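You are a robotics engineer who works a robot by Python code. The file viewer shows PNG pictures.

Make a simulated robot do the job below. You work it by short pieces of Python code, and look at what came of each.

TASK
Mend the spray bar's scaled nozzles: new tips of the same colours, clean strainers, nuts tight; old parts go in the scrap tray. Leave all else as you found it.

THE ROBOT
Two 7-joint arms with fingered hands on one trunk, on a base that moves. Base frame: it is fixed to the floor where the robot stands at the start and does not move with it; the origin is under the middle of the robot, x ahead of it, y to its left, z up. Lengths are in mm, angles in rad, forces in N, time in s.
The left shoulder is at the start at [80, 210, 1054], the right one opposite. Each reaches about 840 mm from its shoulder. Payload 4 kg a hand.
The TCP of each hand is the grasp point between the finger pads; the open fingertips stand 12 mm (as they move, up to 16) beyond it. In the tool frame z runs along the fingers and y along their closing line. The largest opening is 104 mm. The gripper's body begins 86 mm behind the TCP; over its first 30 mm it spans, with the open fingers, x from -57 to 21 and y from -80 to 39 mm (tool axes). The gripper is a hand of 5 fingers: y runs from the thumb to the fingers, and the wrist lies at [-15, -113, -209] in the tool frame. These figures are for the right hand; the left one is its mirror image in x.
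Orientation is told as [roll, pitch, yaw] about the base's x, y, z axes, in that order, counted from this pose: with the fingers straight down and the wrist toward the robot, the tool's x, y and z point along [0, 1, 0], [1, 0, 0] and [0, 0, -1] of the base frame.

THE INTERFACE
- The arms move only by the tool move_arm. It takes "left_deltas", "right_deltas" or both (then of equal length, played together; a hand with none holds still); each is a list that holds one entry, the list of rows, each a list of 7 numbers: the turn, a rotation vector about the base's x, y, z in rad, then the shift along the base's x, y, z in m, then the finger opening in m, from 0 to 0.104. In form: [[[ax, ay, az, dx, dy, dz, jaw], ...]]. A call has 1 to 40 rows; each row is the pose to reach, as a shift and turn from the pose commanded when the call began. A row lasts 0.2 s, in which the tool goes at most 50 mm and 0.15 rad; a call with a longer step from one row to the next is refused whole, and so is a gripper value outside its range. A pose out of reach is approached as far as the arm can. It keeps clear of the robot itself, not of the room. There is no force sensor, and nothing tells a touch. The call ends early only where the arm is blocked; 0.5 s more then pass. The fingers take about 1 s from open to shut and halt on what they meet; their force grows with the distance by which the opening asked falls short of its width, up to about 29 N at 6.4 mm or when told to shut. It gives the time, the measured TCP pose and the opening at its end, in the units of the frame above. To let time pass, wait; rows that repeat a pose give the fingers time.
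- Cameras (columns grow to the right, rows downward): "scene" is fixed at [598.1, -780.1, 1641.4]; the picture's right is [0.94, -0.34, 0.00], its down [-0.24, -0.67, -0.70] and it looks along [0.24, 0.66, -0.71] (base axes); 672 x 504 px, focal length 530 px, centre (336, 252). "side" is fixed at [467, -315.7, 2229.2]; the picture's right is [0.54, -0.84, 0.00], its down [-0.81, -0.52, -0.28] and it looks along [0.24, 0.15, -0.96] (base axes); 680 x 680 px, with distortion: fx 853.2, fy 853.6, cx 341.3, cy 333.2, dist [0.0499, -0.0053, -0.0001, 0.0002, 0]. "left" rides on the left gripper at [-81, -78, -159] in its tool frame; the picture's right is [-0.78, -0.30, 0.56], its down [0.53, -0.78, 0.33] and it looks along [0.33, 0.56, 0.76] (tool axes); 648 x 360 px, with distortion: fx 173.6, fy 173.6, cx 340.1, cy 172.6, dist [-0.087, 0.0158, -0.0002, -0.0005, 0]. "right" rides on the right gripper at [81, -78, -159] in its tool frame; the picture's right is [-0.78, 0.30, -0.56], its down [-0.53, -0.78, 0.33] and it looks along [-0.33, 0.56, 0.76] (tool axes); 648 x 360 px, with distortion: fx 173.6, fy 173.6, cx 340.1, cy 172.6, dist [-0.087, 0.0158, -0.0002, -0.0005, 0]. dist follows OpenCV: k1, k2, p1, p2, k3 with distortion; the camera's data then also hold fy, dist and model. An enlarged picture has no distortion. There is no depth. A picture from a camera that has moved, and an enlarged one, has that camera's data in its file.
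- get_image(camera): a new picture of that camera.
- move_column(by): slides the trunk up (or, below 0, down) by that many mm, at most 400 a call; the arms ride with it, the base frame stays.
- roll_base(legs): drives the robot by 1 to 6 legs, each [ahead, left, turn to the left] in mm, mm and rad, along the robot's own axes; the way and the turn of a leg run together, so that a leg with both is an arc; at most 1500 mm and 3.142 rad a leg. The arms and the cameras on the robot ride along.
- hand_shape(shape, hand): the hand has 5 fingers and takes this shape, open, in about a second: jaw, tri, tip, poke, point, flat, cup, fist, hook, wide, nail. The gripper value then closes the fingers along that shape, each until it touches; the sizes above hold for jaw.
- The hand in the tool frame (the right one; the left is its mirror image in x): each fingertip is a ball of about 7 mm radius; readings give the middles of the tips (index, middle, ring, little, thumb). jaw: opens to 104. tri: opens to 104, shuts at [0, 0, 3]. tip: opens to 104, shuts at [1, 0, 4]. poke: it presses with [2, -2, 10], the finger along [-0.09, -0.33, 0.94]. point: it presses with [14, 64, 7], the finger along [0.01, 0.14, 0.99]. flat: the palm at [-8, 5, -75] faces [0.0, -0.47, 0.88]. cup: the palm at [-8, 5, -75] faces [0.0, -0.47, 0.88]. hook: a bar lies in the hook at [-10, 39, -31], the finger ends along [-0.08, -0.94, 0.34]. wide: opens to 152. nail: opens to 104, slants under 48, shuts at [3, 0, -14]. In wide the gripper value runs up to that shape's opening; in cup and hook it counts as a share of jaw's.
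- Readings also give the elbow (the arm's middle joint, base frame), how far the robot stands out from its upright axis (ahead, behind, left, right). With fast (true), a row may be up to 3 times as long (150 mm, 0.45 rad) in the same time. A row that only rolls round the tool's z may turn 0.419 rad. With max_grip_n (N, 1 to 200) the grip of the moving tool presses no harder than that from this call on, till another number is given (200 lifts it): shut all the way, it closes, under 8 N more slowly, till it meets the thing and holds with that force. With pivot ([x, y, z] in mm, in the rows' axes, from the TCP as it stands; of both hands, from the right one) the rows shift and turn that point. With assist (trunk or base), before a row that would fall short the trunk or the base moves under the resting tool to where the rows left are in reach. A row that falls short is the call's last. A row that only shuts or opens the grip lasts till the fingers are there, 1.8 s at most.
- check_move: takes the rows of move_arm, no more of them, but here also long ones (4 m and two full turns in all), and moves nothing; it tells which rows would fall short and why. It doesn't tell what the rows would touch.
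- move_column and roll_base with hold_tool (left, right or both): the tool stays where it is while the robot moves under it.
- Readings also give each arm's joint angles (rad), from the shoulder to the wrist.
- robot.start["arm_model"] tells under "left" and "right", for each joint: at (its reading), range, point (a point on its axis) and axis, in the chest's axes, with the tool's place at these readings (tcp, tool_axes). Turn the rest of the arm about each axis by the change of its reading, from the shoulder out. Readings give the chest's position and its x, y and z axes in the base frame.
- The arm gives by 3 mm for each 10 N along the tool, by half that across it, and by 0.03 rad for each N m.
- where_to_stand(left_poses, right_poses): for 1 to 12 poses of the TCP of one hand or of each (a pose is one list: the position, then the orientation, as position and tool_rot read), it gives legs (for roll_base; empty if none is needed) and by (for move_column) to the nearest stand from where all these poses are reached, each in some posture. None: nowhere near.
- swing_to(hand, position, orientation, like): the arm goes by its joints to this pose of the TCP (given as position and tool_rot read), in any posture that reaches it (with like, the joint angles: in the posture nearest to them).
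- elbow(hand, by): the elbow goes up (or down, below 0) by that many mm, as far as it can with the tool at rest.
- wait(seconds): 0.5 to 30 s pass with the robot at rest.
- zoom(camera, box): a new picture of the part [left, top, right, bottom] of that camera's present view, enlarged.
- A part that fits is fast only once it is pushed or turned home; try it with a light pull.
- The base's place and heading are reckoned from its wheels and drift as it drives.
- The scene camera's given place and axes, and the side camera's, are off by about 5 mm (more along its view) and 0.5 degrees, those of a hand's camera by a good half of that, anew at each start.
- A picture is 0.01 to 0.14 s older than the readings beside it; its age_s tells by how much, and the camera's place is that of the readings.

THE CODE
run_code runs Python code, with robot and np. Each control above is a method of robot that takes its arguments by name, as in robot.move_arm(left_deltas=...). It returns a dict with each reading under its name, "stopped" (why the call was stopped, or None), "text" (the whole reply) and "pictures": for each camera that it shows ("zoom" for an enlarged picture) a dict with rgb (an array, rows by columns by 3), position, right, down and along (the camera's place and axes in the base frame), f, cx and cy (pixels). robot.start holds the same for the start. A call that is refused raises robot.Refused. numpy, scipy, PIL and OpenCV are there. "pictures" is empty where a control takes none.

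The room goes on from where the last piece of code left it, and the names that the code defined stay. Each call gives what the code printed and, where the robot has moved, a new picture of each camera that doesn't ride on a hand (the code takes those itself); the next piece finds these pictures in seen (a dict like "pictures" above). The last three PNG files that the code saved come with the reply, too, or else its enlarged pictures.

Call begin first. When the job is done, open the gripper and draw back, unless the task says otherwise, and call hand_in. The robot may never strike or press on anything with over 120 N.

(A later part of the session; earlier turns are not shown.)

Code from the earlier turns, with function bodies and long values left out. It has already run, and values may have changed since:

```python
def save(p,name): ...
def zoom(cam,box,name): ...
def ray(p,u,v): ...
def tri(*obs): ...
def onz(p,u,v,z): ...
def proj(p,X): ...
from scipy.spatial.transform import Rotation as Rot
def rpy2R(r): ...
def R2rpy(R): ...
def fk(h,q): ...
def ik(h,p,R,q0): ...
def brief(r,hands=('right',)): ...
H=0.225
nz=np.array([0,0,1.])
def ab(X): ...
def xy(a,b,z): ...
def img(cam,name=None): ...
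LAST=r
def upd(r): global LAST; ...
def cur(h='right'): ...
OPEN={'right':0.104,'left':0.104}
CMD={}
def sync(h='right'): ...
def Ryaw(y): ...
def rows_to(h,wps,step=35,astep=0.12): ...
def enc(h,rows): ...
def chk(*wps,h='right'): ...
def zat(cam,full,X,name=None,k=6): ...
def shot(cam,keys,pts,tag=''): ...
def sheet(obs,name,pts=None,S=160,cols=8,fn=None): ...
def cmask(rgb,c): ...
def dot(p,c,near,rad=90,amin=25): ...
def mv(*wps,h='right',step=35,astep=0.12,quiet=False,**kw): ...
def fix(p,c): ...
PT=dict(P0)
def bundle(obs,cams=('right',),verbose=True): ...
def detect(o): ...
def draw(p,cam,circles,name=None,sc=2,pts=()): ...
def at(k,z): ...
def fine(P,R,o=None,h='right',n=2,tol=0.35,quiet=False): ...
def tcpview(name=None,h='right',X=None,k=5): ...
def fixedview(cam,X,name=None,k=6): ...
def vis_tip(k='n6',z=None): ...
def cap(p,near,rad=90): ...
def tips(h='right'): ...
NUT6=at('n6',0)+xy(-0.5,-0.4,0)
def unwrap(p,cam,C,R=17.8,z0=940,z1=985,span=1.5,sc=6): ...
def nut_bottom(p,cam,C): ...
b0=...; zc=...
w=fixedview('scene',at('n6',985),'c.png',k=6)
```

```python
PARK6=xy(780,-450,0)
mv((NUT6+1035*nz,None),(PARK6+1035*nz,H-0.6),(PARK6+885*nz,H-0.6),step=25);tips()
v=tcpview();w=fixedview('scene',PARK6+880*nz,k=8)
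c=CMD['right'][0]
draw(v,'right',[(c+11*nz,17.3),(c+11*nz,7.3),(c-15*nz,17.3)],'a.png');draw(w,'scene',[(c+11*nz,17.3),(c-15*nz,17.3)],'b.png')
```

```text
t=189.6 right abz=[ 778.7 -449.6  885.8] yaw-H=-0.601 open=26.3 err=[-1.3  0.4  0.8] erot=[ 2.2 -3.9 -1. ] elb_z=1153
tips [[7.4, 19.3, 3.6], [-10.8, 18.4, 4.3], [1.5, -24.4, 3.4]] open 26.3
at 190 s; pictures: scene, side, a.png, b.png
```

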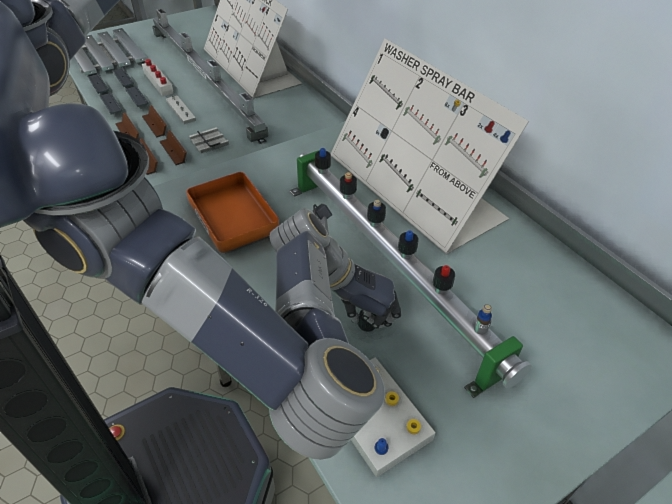

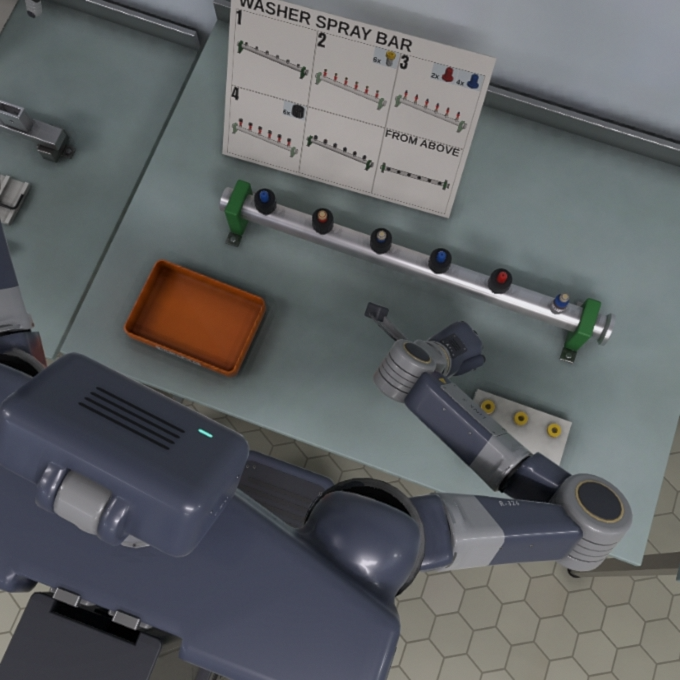

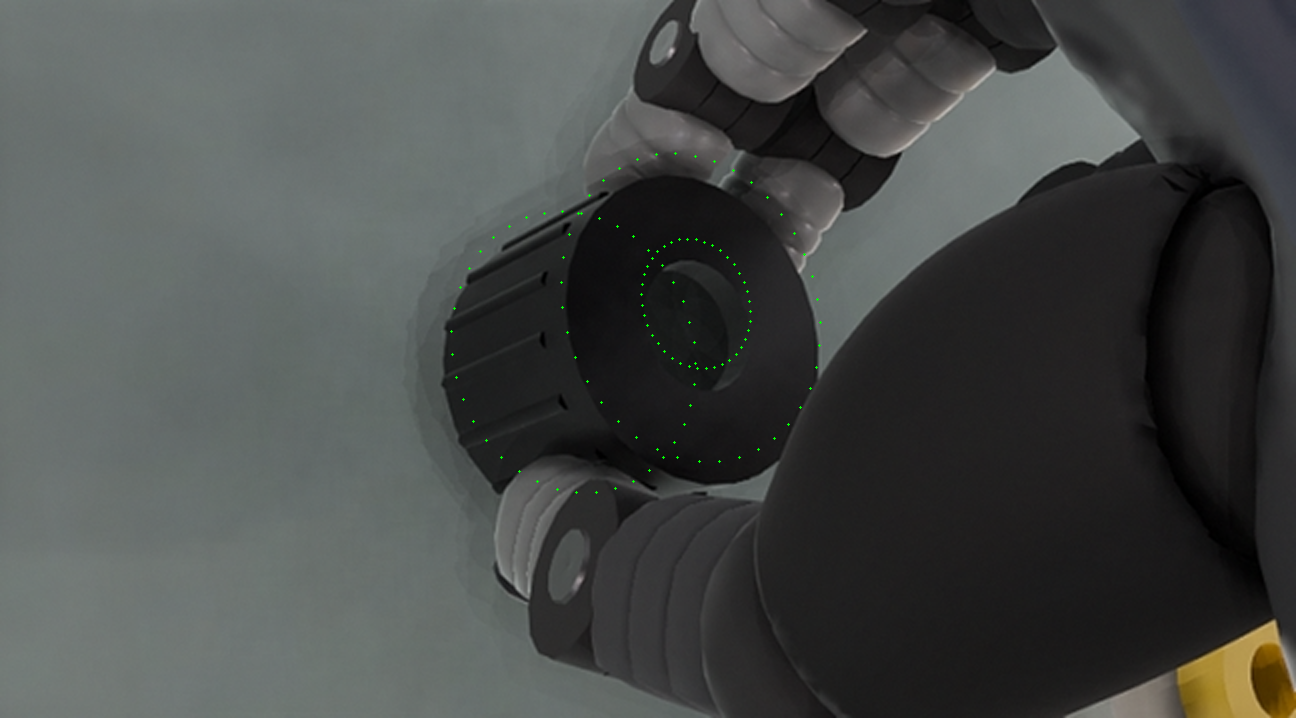

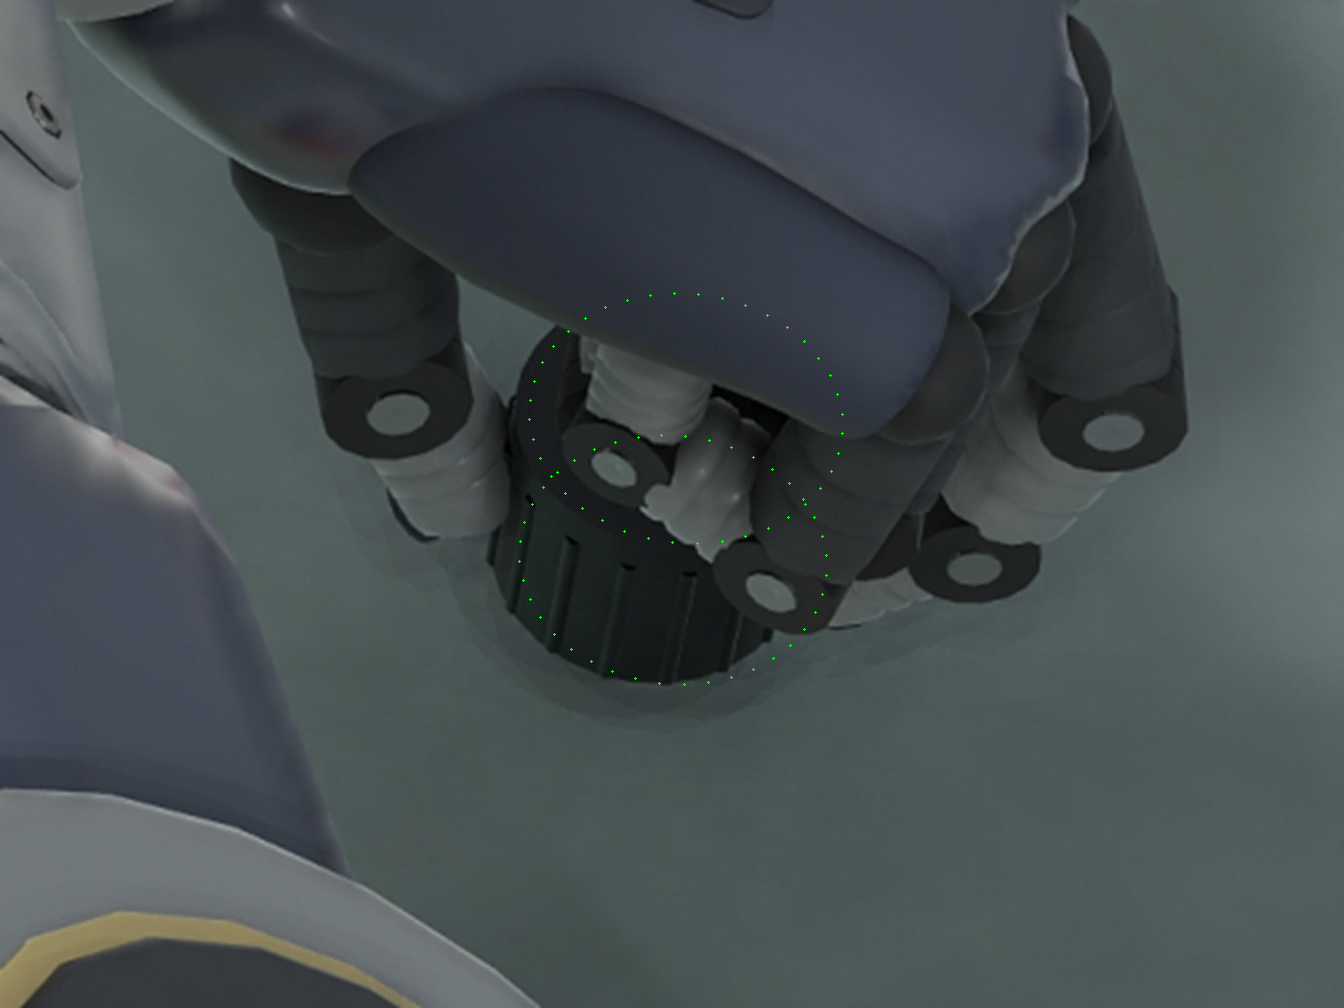

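```python
mv((PARK6+869.8*nz,None),step=4);tips()
mv((None,None,58));mv((PARK6+930*nz,None),step=15)
v=tcpview('a.png',X=PARK6+875*nz)
mv((PARK6+1040*nz,H-0.3))
def shape(s,h='right'):
    r=upd(robot.hand_shape(shape=s,hand=h));OPEN[h]=0.104;print(r[h+'_fingertips'],r[h+'_opening'])
shape('tip')
for o in (40,25,12):
    mv((None,None,o),quiet=True);print(LAST['right_fingertips'],LAST['right_opening'])
v=tcpview('b.png');w=fixedview('scene',CMD['right'][0],'c.png')
```

```text
t=190.7 right abz=[ 780.7 -449.7  870.1] yaw-H=-0.603 open=26.1 err=[0.7 0.3 0.3] erot=[ 2.2 -3.9 -3. ] elb_z=1148
tips [[7.7, 18.2, 4.2], [-7.7, 18.1, 3.9], [-0.2, -24.3, 2.9]] open 26.1
t=192.4 right abz=[ 780.7 -449.6  870.4] yaw-H=-0.600 open=58.5 err=[0.7 0.4 0.6] erot=[-0.  -3.6  0. ] elb_z=1148
t=193.9 right abz=[ 779.5 -451.3  930.8] yaw-H=-0.600 open=58.5 err=[-0.5 -1.3  0.8] erot=[-0.  -3.6  0. ] elb_z=1168
t=195.3 right abz=[ 780.6 -448.8 1038.2] yaw-H=-0.304 open=58.5 err=[ 0.6  1.2 -1.8] erot=[ 5.1 -3.7 -4. ] elb_z=1242
[[0.0, 58.1, 2.8], [-8.5, -4.3, -42.7], [-24.6, -6.7, -55.4], [-37.7, -7.9, -62.5], [-0.2, -58.6, 1.7]] 99.1
[[0.4, 26.3, 3.6], [-9.1, -4.3, -47.2], [-24.6, -6.7, -55.4], [-35.4, -7.3, -62.5], [0.2, -27.3, 2.4]] 40.5
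[[1.1, 16.3, 2.9], [-8.4, -3.7, -47.0], [-24.1, -7.0, -56.1], [-37.0, -8.1, -62.7], [0.3, -17.0, 1.4]] 25.2
[[3.1, 4.3, 0.7], [-9.2, -3.9, -51.3], [-24.8, -6.8, -59.6], [-35.8, -8.6, -64.9], [0.6, -6.3, -0.7]] 11.4
at 201 s; pictures: scene, side, a.png, b.png, c.png
```

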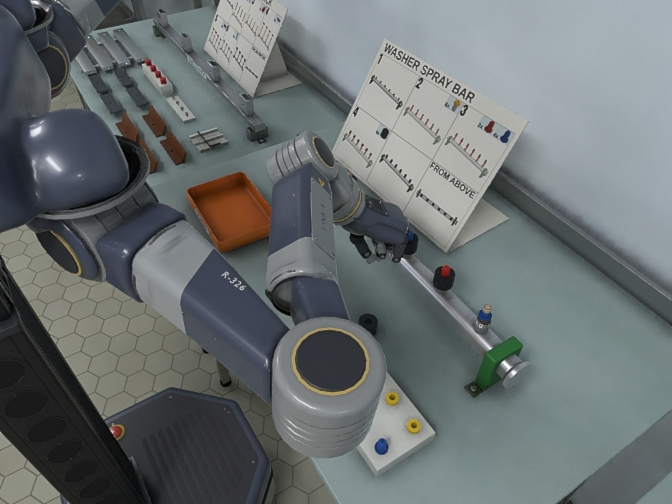

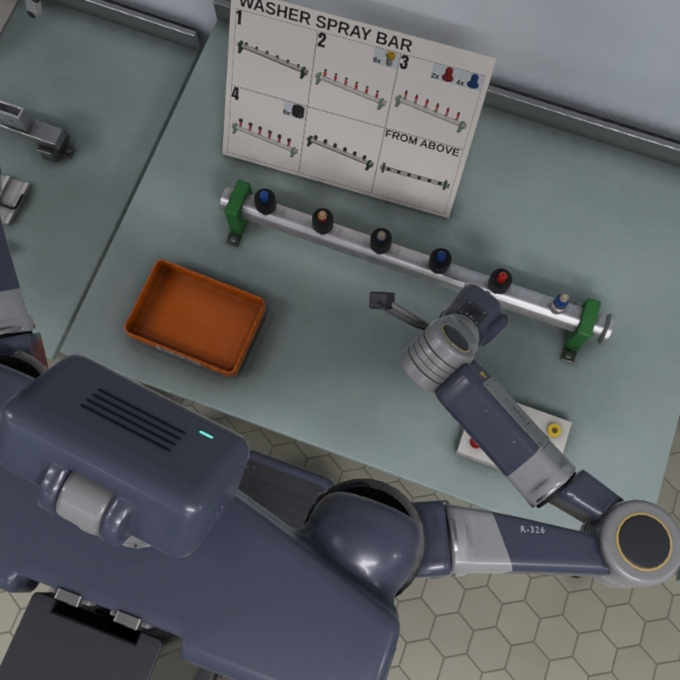

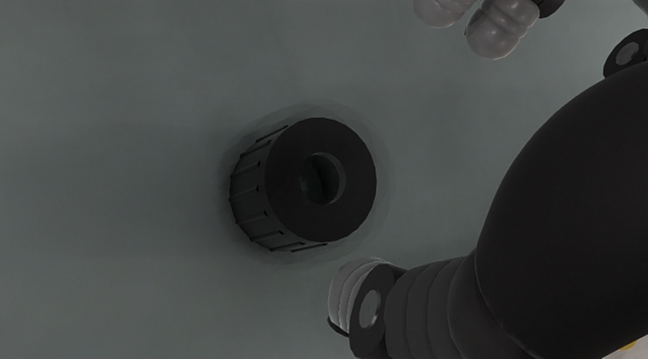

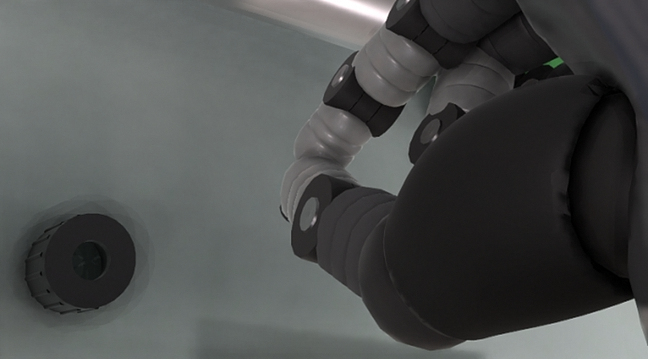

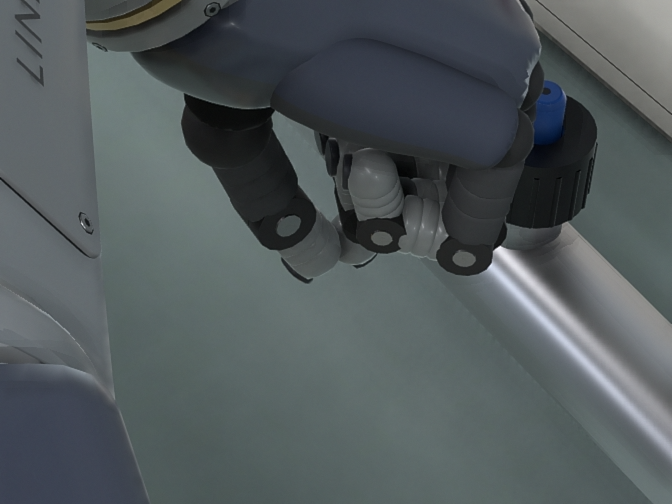

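```python
shape('tri')
mv((NUT6+1040*nz,H-0.6,40),(NUT6+985*nz,None,None,12));tips()
v=tcpview('a.png')
mv((None,None,0),max_grip_n=8);tips()
v=tcpview('b.png');w=fixedview('scene',at('n6',975),'c.png',k=8)
```

```text
[[6.5, 54.8, 4.1], [-9.1, 55.9, 5.0], [-24.5, -7.4, -56.0], [-37.0, -8.1, -61.4], [0.3, -57.3, 1.4]] 97.3
t=204.1 right abz=[ 901.  -592.1  985.5] yaw-H=-0.602 open=40.7 err=[0.2 0.2 0.5] erot=[ 1.1 -2.  -2. ] elb_z=1216
tips [[8.1, 26.9, 3.8], [-8.8, 27.0, 3.8], [0.2, -27.5, 3.4]] open 40.7
t=206.2 right abz=[ 900.9 -592.2  986. ] yaw-H=-0.602 open=3.6 err=[0.1 0.1 1. ] erot=[ 1.1 -2.  -2. ] elb_z=1216
tips [[8.6, 9.0, 4.5], [-7.7, 5.1, 4.4], [-0.3, -12.7, 3.8]] open 3.6
at 206 s; pictures: scene, side, a.png, b.png, c.png
```

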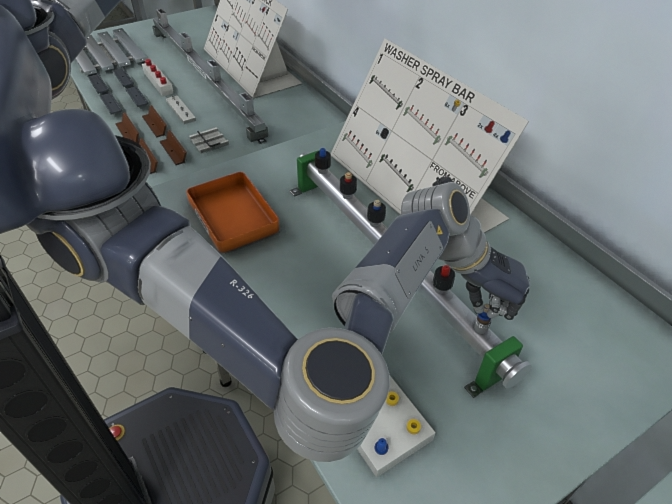

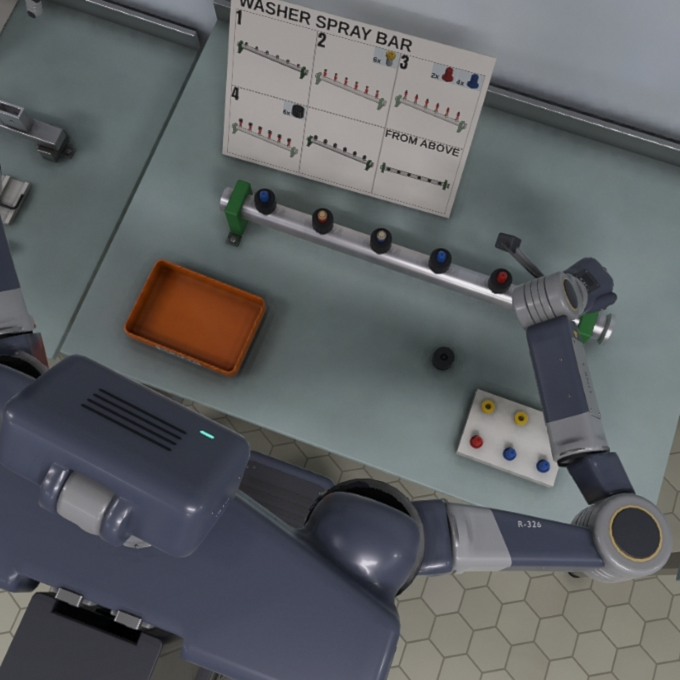

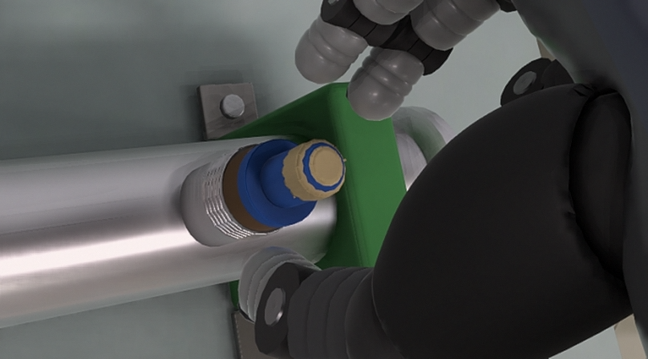

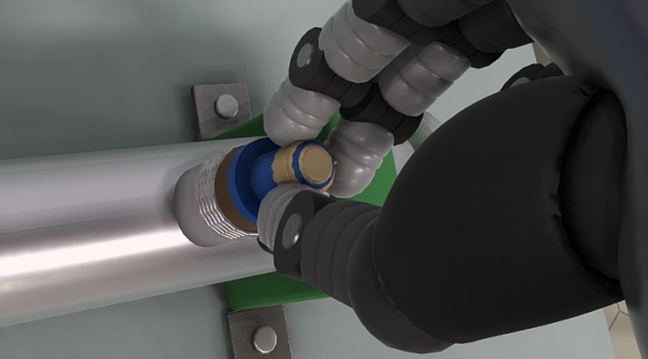

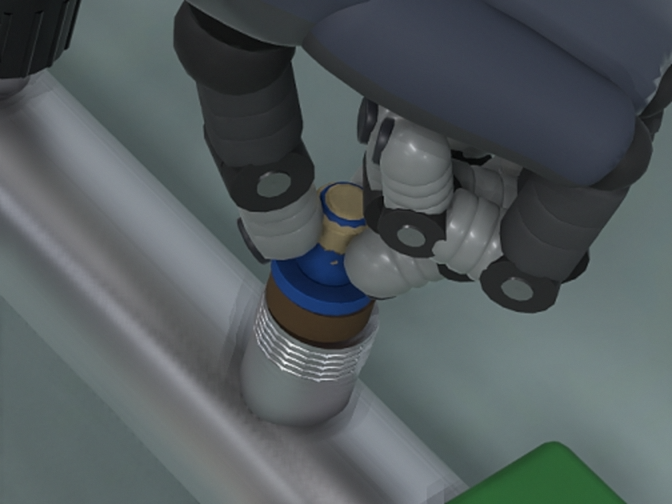

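```python
mv((NUT6+1015*nz,None),step=4);tips()
v=tcpview('b.png');w=fixedview('scene',at('n6',985),'c.png',k=8)
ws=fixedview('side',xy(697,-48,880),'a.png',k=3.5)
```

```text
t=208.4 right abz=[ 901.3 -593.1 1014.5] yaw-H=-0.602 open=1.7 err=[ 0.5 -0.8 -0.5] erot=[ 1.1 -2.  -2. ] elb_z=1231
tips [[8.6, 9.0, 4.5], [-8.9, 3.7, 3.8], [0.2, -11.4, 3.4]] open 1.7
at 208 s; pictures: scene, side, b.png, c.png, a.png
```

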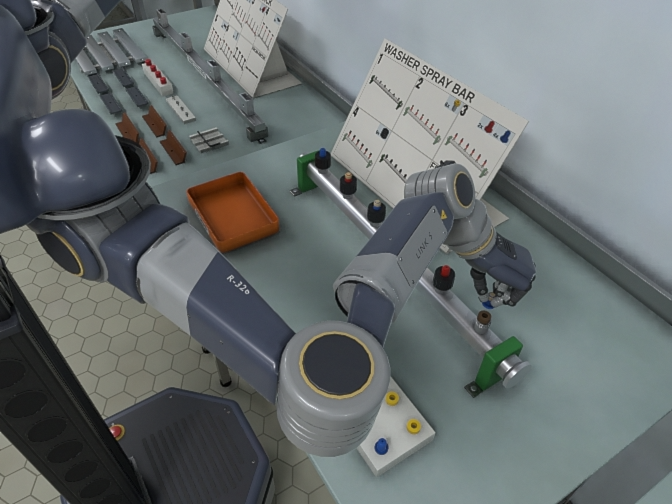

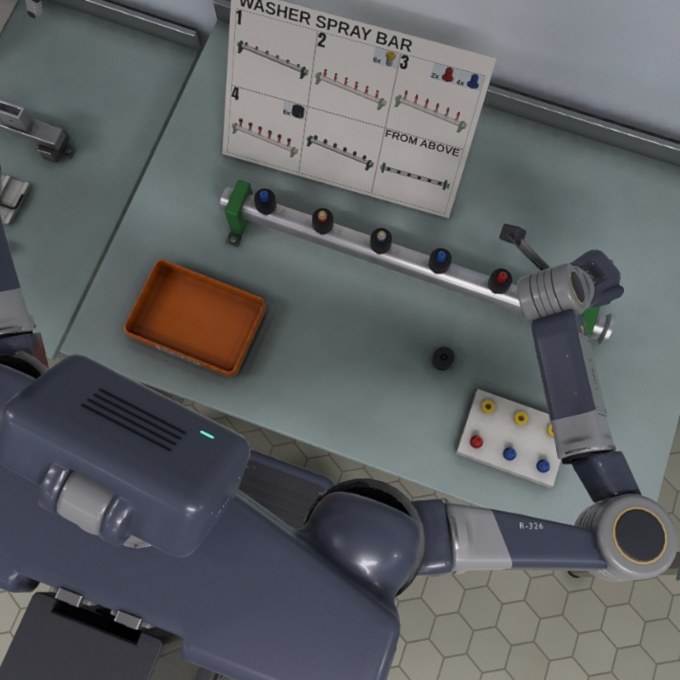

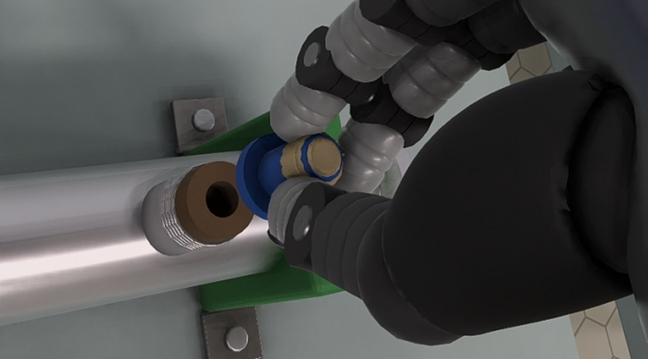

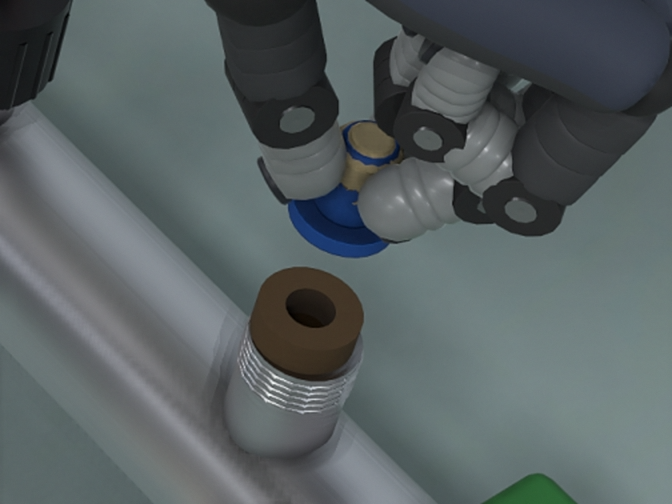

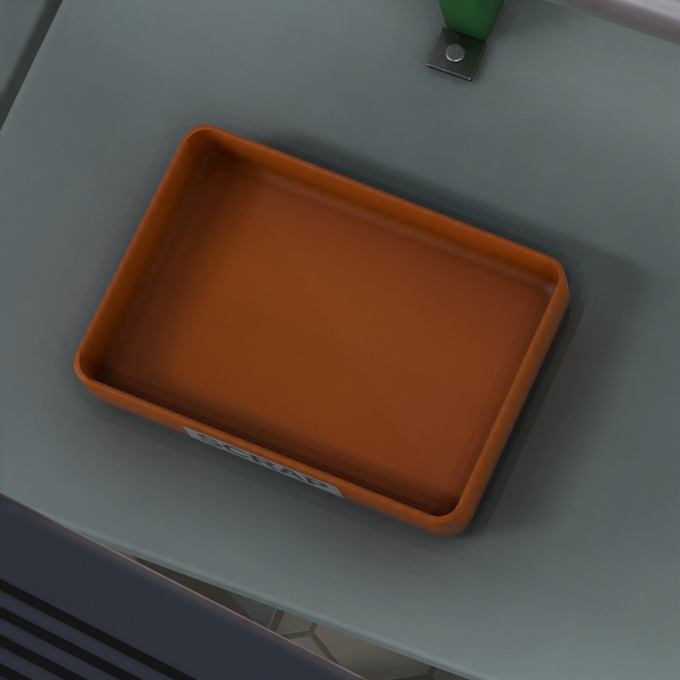

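```python
q=fix(ws,'side')
for uv in ((195,122),(572,268),(455,527),(72,372)): print(ab(onz(q,*uv,890)))
X,e=tri((fix(robot.start['pictures']['side'],'side'),163,260),(fix(robot.start['pictures']['scene'],'scene'),243,172));print(ab(X),e)
chk((xy(800,-500,1030),H),(xy(720,-80,1000),H+1.1),(xy(705,-50,885),H+1.1))
```

```text
[773.   56.4 890. ]
[ 765.9 -141.4  890. ]
[ 629.6 -136.5  890. ]
[637.7  60.7 890. ]
[772.3  48.1 892. ] [np.float64(0.49215099350921926), np.float64(0.4921509935090778)]
every row is in reach
right fingertips at the last pose, as now bent (base frame): [[692.0, 119.0, 881.0], [708.0, 110.0, 881.0], [722.0, 97.0, 950.0], [733.0, 93.0, 955.0], [696.0, 97.0, 882.0]]
at 208 s; pictures: scene, side
```

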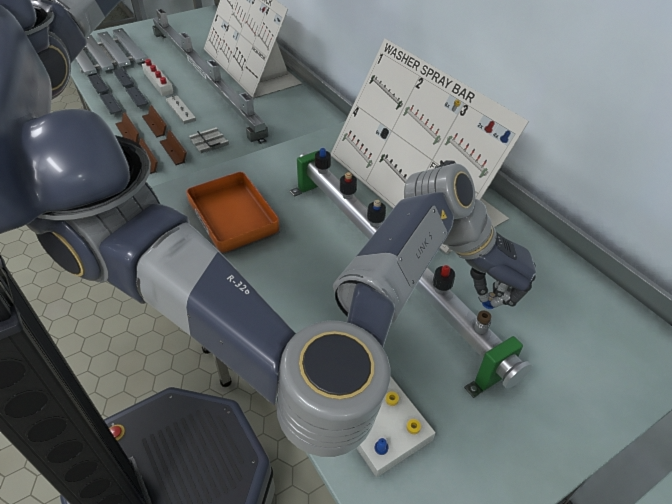

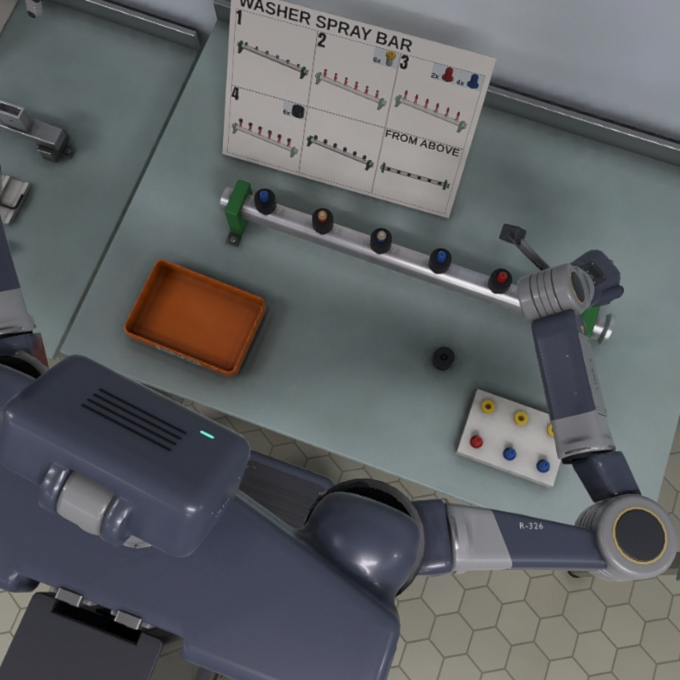

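```python
SPOTS=[(722,-5),(682,-5),(722,-45),(682,-45),(722,-85),(682,-85)]
def to_tray(i,z):
    a,b=SPOTS[i];p=ab(CMD['right'][0])
    mv((xy(p[0],p[1],1035),None),(xy(800,max(p[1],-500),1035),H+(0 if p[1]<-400 else 0.3)),(xy(a,b-30,980),H+1.1),(xy(a,b,930),None),step=30)
    tips()
    mv((xy(a,b,z),None),step=12,quiet=True)
to_tray(0,886)
v=tcpview('a.png')
mv((None,None,32));mv((CMD['right'][0]+70*nz,None),step=20)
v=tcpview('b.png',X=xy(*SPOTS[0],865))
```

```text
!!! STOP stopped in row 6 (left hand): the arm was blocked; the commanded pose is now the measured one err [ 129.9 -542.2  104.4] [   -2.8     2.  -1403. ]
time_s: 209.8
right_position: [952.5, -343.3, 1034.4]
right_tool_rot: [-0.001, 0.003, -0.078]
right_opening: 1.7
right_shape: tri
right_fingertips: [[8.6, 9.0, 4.5], [-8.9, 3.7, 3.8], [-24.7, -4.7, -65.0], [-37.0, -6.3, -70.2], [0.2, -11.4, 3.4]]
right_joint angles: [1.271, 1.501, -1.566, 1.864, 0.979, -1.206, 0.99]
right_elbow: [642.8, -582.8, 1236.5]
right joints allow a turn about the tool's z of: [2.443, -3.316]
stopped in row 6 (left hand): the arm was blocked; the commanded pose is now the measured one
Traceback (most recent call last):
  File "code35", line 8, in <module>
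    to_tray(0,886)
    ~~~~~~~^^^^^^^
  File "code35", line 5, in to_tray
    mv((xy(p[0],p[1],1035),None),(xy(800,max(p[1],-500),1035),H+(0 if p[1]<-400 else 0.3)),(xy(a,b-30,980),H+1.1),(xy(a,b,930),None),step=30)
    ~~^^^^^^^^^^^^^^^^^^^^^^^^^^^^^^^^^^^^^^^^^^^^^^^^^^^^^^^^^^^^^^^^^^^^^^^^^^^^^^^^^^^^^^^^^^^^^^^^^^^^^^^^^^^^^^^^^^^^^^^^^^^^^^^^^^^^^^^
  File "code14", line 12, in mv
    raise RuntimeError('stopped')
RuntimeError: stopped
at 210 s; pictures: scene, side
```

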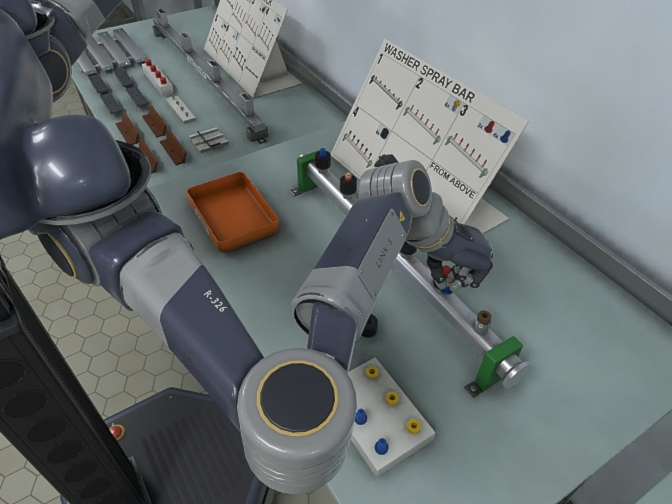

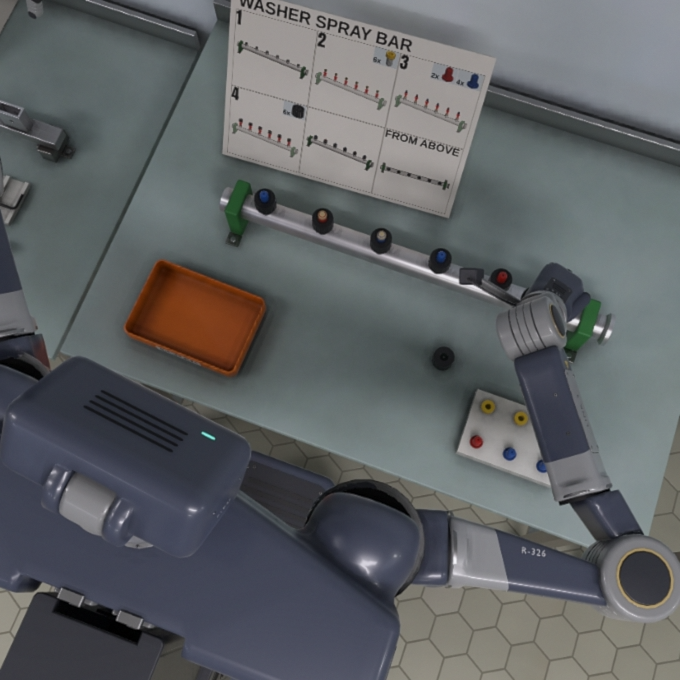

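```python
print(LAST['text'])
pl=img('left','a.png');pr=img('right','b.png')
```

```text
time_s: 209.8
left_position: [863.4, 325.3, 1403.2]
left_tool_rot: [-0.001, 0.008, 0.222]
left_opening: 103.8
left_shape: jaw
left_fingertips: [[-5.6, 58.3, 3.5], [10.8, 58.5, 4.0], [28.3, 59.7, -0.4], [42.7, 57.2, -19.4], [-0.3, -58.8, 2.2]]
left_joint angles: [0.567, 1.92, -0.374, 0.846, 0.782, -2.009, 0.026]
left_elbow: [614.4, 304.9, 1341.9]
right_position: [952.5, -343.3, 1034.4]
right_tool_rot: [-0.001, 0.003, -0.078]
right_opening: 1.7
right_shape: tri
right_fingertips: [[8.6, 9.0, 4.5], [-8.9, 3.7, 3.8], [-24.7, -4.7, -65.0], [-37.0, -6.3, -70.2], [0.2, -11.4, 3.4]]
right_joint angles: [1.271, 1.501, -1.566, 1.864, 0.979, -1.206, 0.99]
right_elbow: [642.8, -582.8, 1236.5]
right joints allow a turn about the tool's z of: [2.443, -3.316]
trunk travel left (down, up): [-633.0, 207.0]
robot x, y, heading: [384.4, -125.2, 0.224]
stands out: [641.0, 270.0, 443.0, 568.0]
chest position: [392.5, -125.1, 1257.4]
chest axes: [[0.9748, 0.223, -0.0034], [-0.223, 0.9748, 0.0004], [0.0034, 0.0004, 1.0]]
stopped in row 6 (left hand): the arm was blocked; the commanded pose is now the measured one
at 210 s; pictures: a.png, b.png
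```

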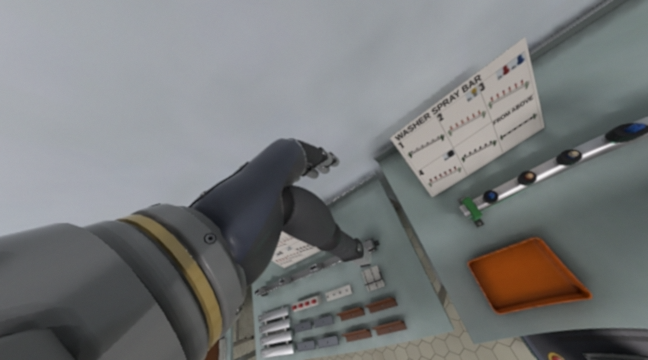

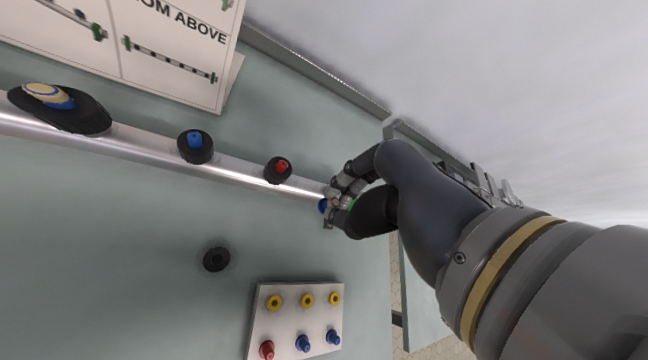

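```python
sync('left');sync('right')
r=mv((xy(860,124,1250),H),(xy(800,230,1180),H),h='left');print(r['left_joint angles'],r['chest position'])
to_tray(0,886)
v=tcpview('a.png')
mv((None,None,32));mv((CMD['right'][0]+70*nz,None),step=20)
v=tcpview('b.png',X=xy(*SPOTS[0],865));print(LAST['chest position'],LAST['right_joint angles'])
```

```text
t=212.7 left abz=[ 797.   231.3 1181.5] yaw-H=0.002 open=103.8 err=[-3.   1.3  1.5] erot=[ 0. -5.  2.] elb_z=1172
[1.356, 1.335, -0.775, 1.658, 1.26, -1.714, 0.07] [389.1, -125.7, 1257.4]
t=218.3 right abz=[720.8  -4.5 931.5] yaw-H=1.096 open=2.0 err=[-1.2  0.5  1.5] erot=[ 8.9 -2.3 -4. ] elb_z=1170
tips [[9.1, 8.3, 3.4], [-8.9, 3.7, 3.8], [0.6, -11.9, 2.1]] open 2.0
t=221.3 right abz=[720.3  -6.4 887.7] yaw-H=1.096 open=33.4 err=[-1.7 -1.4  1.7] erot=[ 8.9 -2.3 -4. ] elb_z=1149
t=222.5 right abz=[720.7  -5.  957.8] yaw-H=1.096 open=33.4 err=[-1.3 -0.   1.8] erot=[ 8.9 -2.3 -4. ] elb_z=1188
[388.7, -122.7, 1256.7] [-0.087, 1.339, -1.658, 1.539, 0.934, -0.939, 0.702]
at 223 s; pictures: scene, side, a.png, b.png
```

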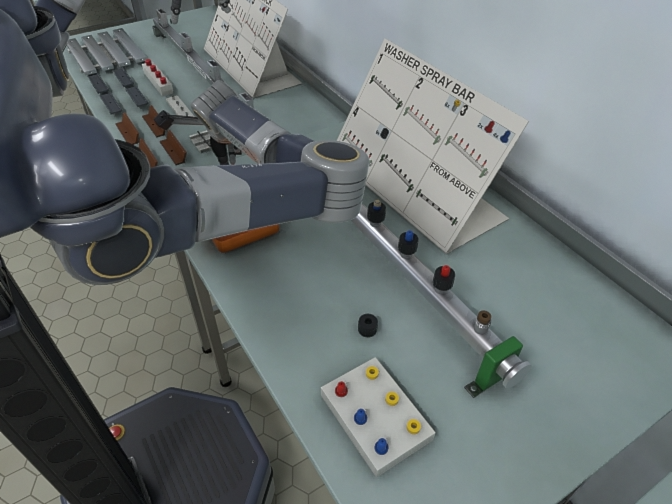

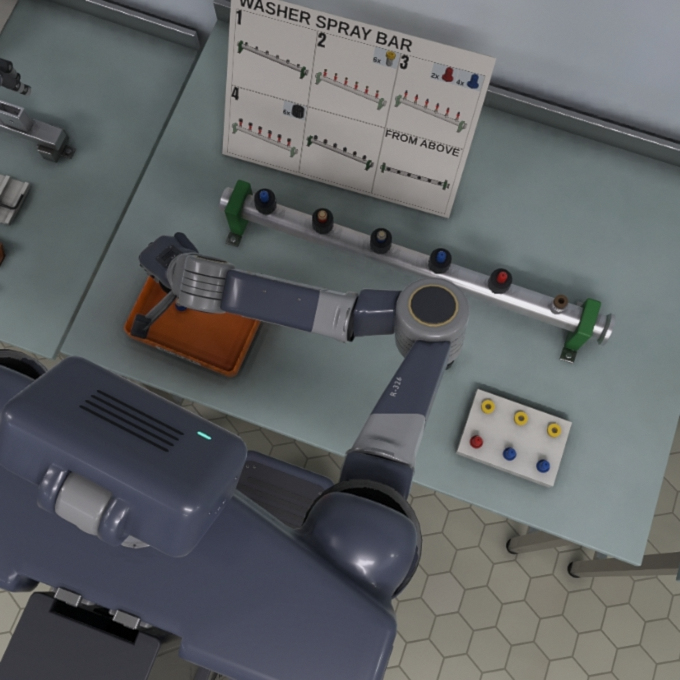

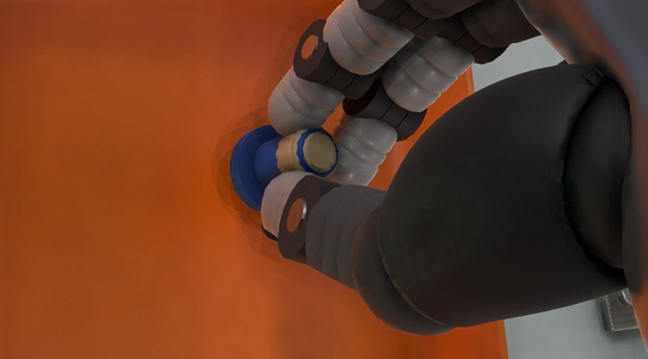

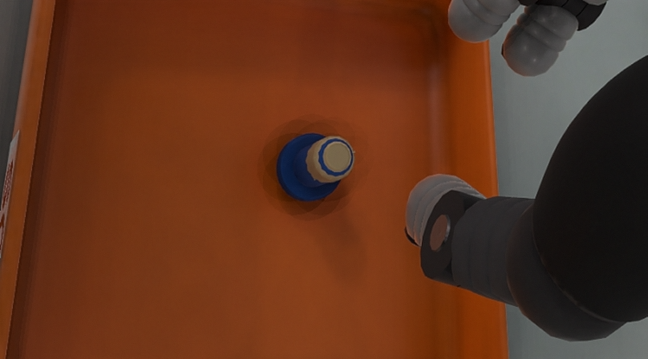

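```python
ERRS=[];CAMLOG=[]
_mv=mv
def mv(*a,**k):
    r=_mv(*a,**k)
    if k.get('h','right')=='right':
        p,Q=cur();e=np.r_[p-CMD['right'][0],Rot.from_matrix(Q@CMD['right'][1].T).as_rotvec()]
        if not ERRS or np.linalg.norm(CMD['right'][0]-ERRS[-1][1])>2: ERRS.append([e,CMD['right'][0].copy()])
    return r
def rebias(n=5):
    m=np.mean([e[0] for e in ERRS[-n:]],0);p,Q=CMD['right']
    CMD['right']=(p+m[:3],Rot.from_rotvec(m[3:]).as_matrix()@Q)
    for e in ERRS: e[0]=e[0]-m
    print('rebias',ab(m[:3]),ab(m[3:])*1000)
def tcpview(name=None,h='right',X=None,k=5):
    full=img(h);p,Q=cur(h)
    if h=='right': CAMLOG.append(Q.T@(full['position']-p))
    return zat(h,full,p+Q@np.array([0,0,4.]) if X is None else X,name,k=k)
mv((xy(760,-150,1030),H+0.8,44));mv((xy(820,-450,1035),H));mv((NUT6+1030*nz,H-0.6));mv((NUT6+1010*nz,None));mv((NUT6+995*nz,None));rebias(4)
mv((NUT6+985*nz,H-0.6))
v=tcpview(X=at('n6',966));w=fixedview('scene',at('n6',965),k=8)
C=[(NUT6+966.5*nz,10.5),(NUT6+966.5*nz,4.8),(NUT6+958.5*nz,10.5)]
draw(v,'right',C,'a.png');draw(w,'scene',C,'b.png');print(LAST['chest position'])
```

```text
t=224.1 right abz=[ 758.  -149.4 1030.3] yaw-H=0.801 open=44.1 err=[-2.   0.6  0.3] erot=[ 0.1 -5.7  1. ] elb_z=1225
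t=227.0 right abz=[ 818.7 -450.2 1038.3] yaw-H=-0.003 open=44.2 err=[-1.3 -0.2  3.3] erot=[-2. -1. -3.] elb_z=1226
t=228.7 right abz=[ 899.5 -594.3 1031. ] yaw-H=-0.604 open=44.2 err=[-1.3 -2.   1. ] erot=[ 3.1  2.7 -4. ] elb_z=1225
t=229.2 right abz=[ 899.2 -593.5 1010.3] yaw-H=-0.602 open=44.2 err=[-1.7 -1.2  0.3] erot=[ 2.   1.1 -2. ] elb_z=1221
t=229.9 right abz=[ 899.3 -593.8  996.1] yaw-H=-0.599 open=44.2 err=[-1.5 -1.5  1.1] erot=[1.4 0.3 1. ] elb_z=1208
rebias [-1.5 -1.2  1.4] [ 1.1  0.8 -2. ]
t=230.5 right abz=[ 900.2 -590.7  983.5] yaw-H=-0.599 open=44.2 err=[-0.6  1.6 -1.5] erot=[1.4 0.3 1. ] elb_z=1200
[389.2, -125.6, 1261.0]
at 231 s; pictures: scene, side, a.png, b.png
```

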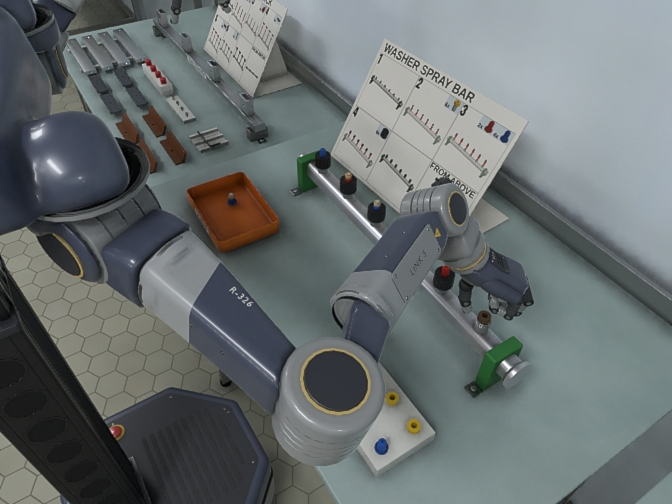

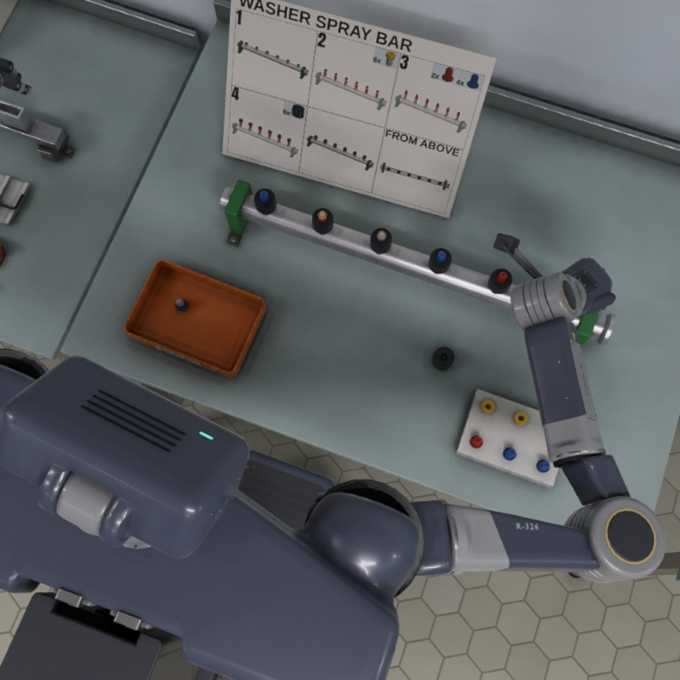

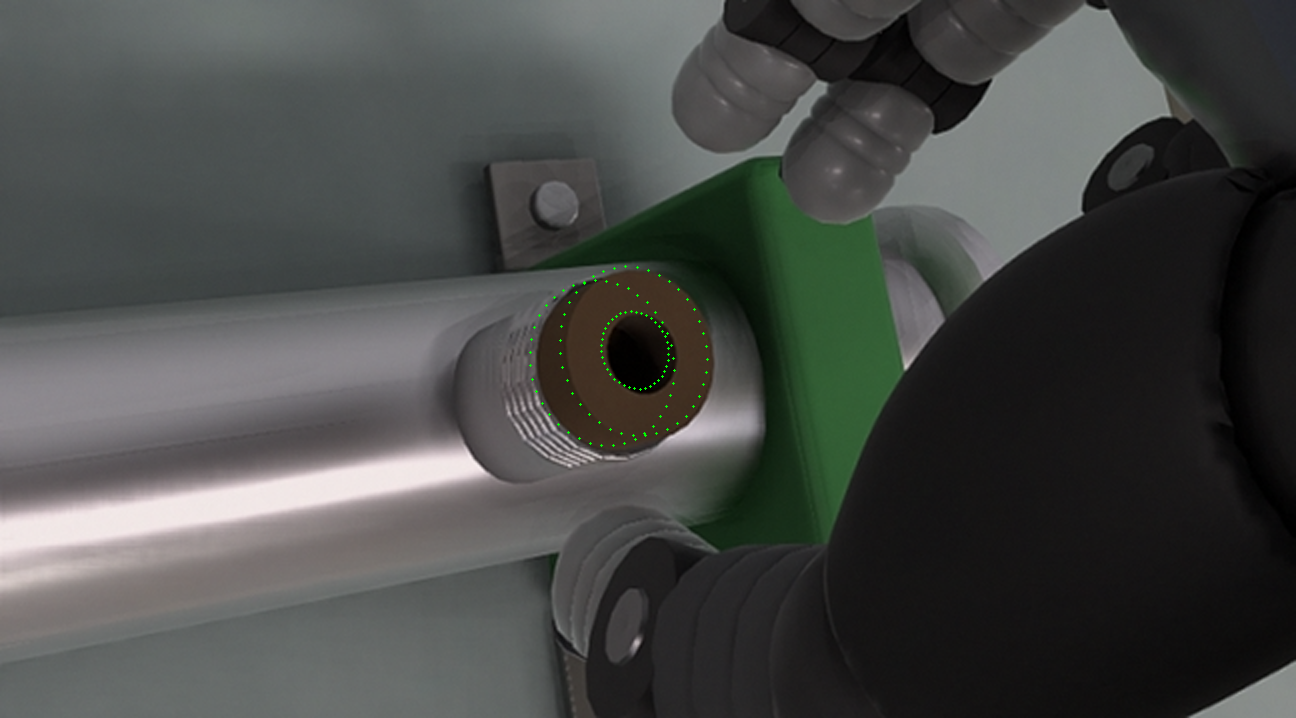

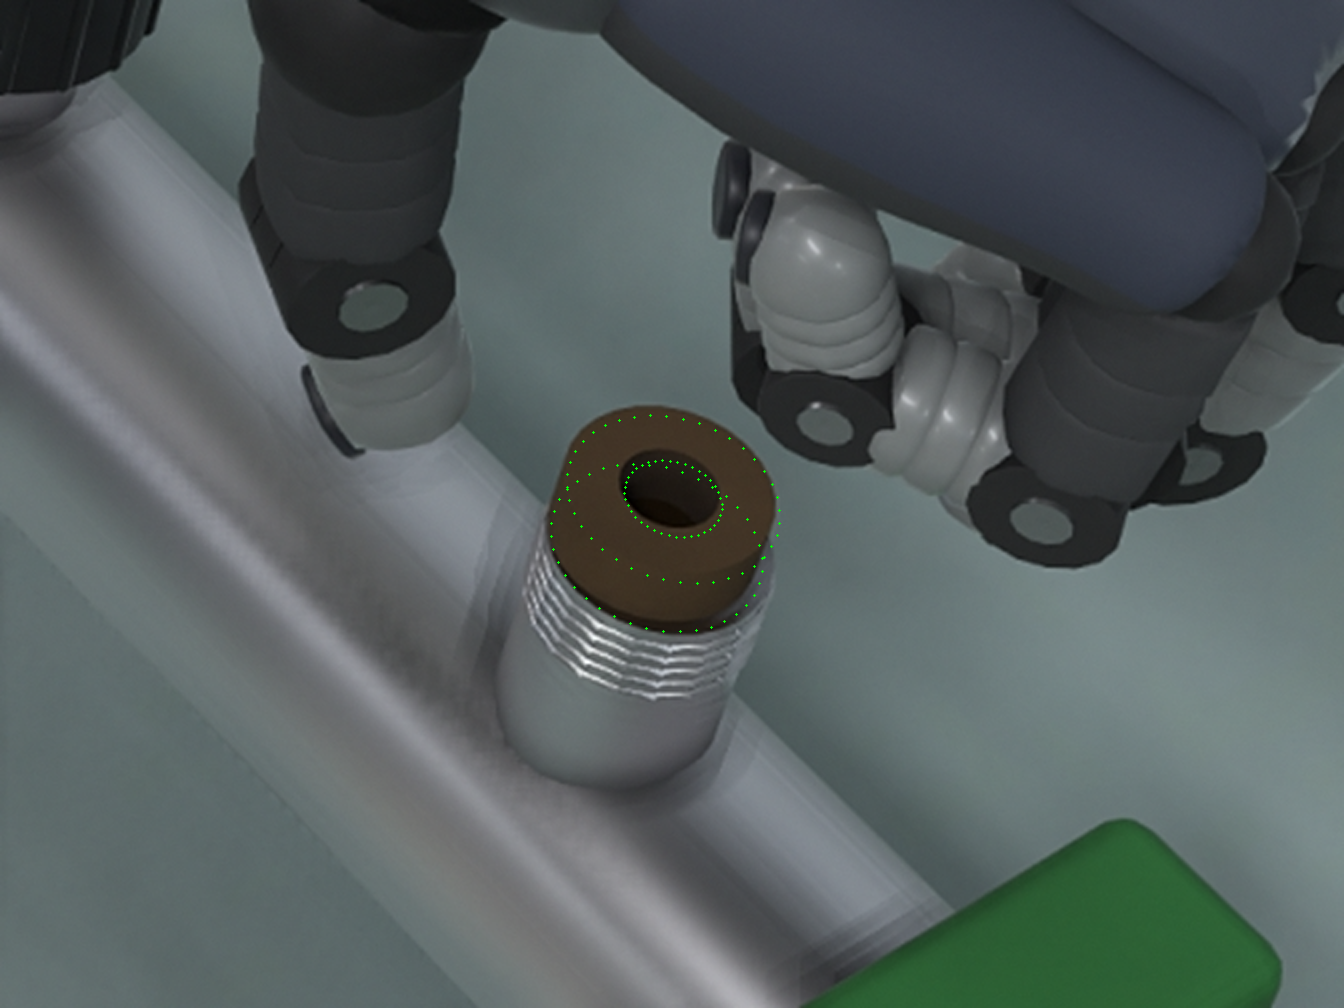

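```python
X,e=tri((fix(v,'right'),320.8,176.3),(fix(w,'scene'),334.8,244.3));print(ab(X),e,ab(NUT6))
mv((NUT6+970.5*nz,None),step=6)
mv((None,None,0),max_grip_n=8);tips()
v=tcpview('a.png')
mv((NUT6+1005*nz,None),step=4);tips()
v=tcpview('b.png');w=fixedview('scene',at('n6',980),'c.png',k=8)
```

```text
[ 900.1 -592.1  968.3] [np.float64(0.009052741205791854), np.float64(0.009052741205947968)] [ 900.8 -592.3    0. ]
t=231.6 right abz=[ 900.6 -592.8  971.1] yaw-H=-0.602 open=44.2 err=[-0.2 -0.5  0.6] erot=[-1.4 -3.9 -2. ] elb_z=1198
t=233.5 right abz=[ 900.8 -593.   971.4] yaw-H=-0.601 open=13.8 err=[-0.  -0.7  0.9] erot=[ 1.1 -2.  -1. ] elb_z=1198
tips [[9.3, 12.1, 3.8], [-9.9, 10.5, 3.2], [0.5, -15.3, 1.6]] open 13.8
t=235.8 right abz=[ 901.7 -591.3 1006. ] yaw-H=-0.601 open=0.0 err=[0.9 1.  1. ] erot=[ 1.1 -2.  -1. ] elb_z=1213
tips [[8.1, 2.5, 4.2], [-8.9, 2.8, 4.3], [-0.3, -3.3, 1.5]] open 0.0
at 236 s; pictures: scene, side, a.png, b.png, c.png
```

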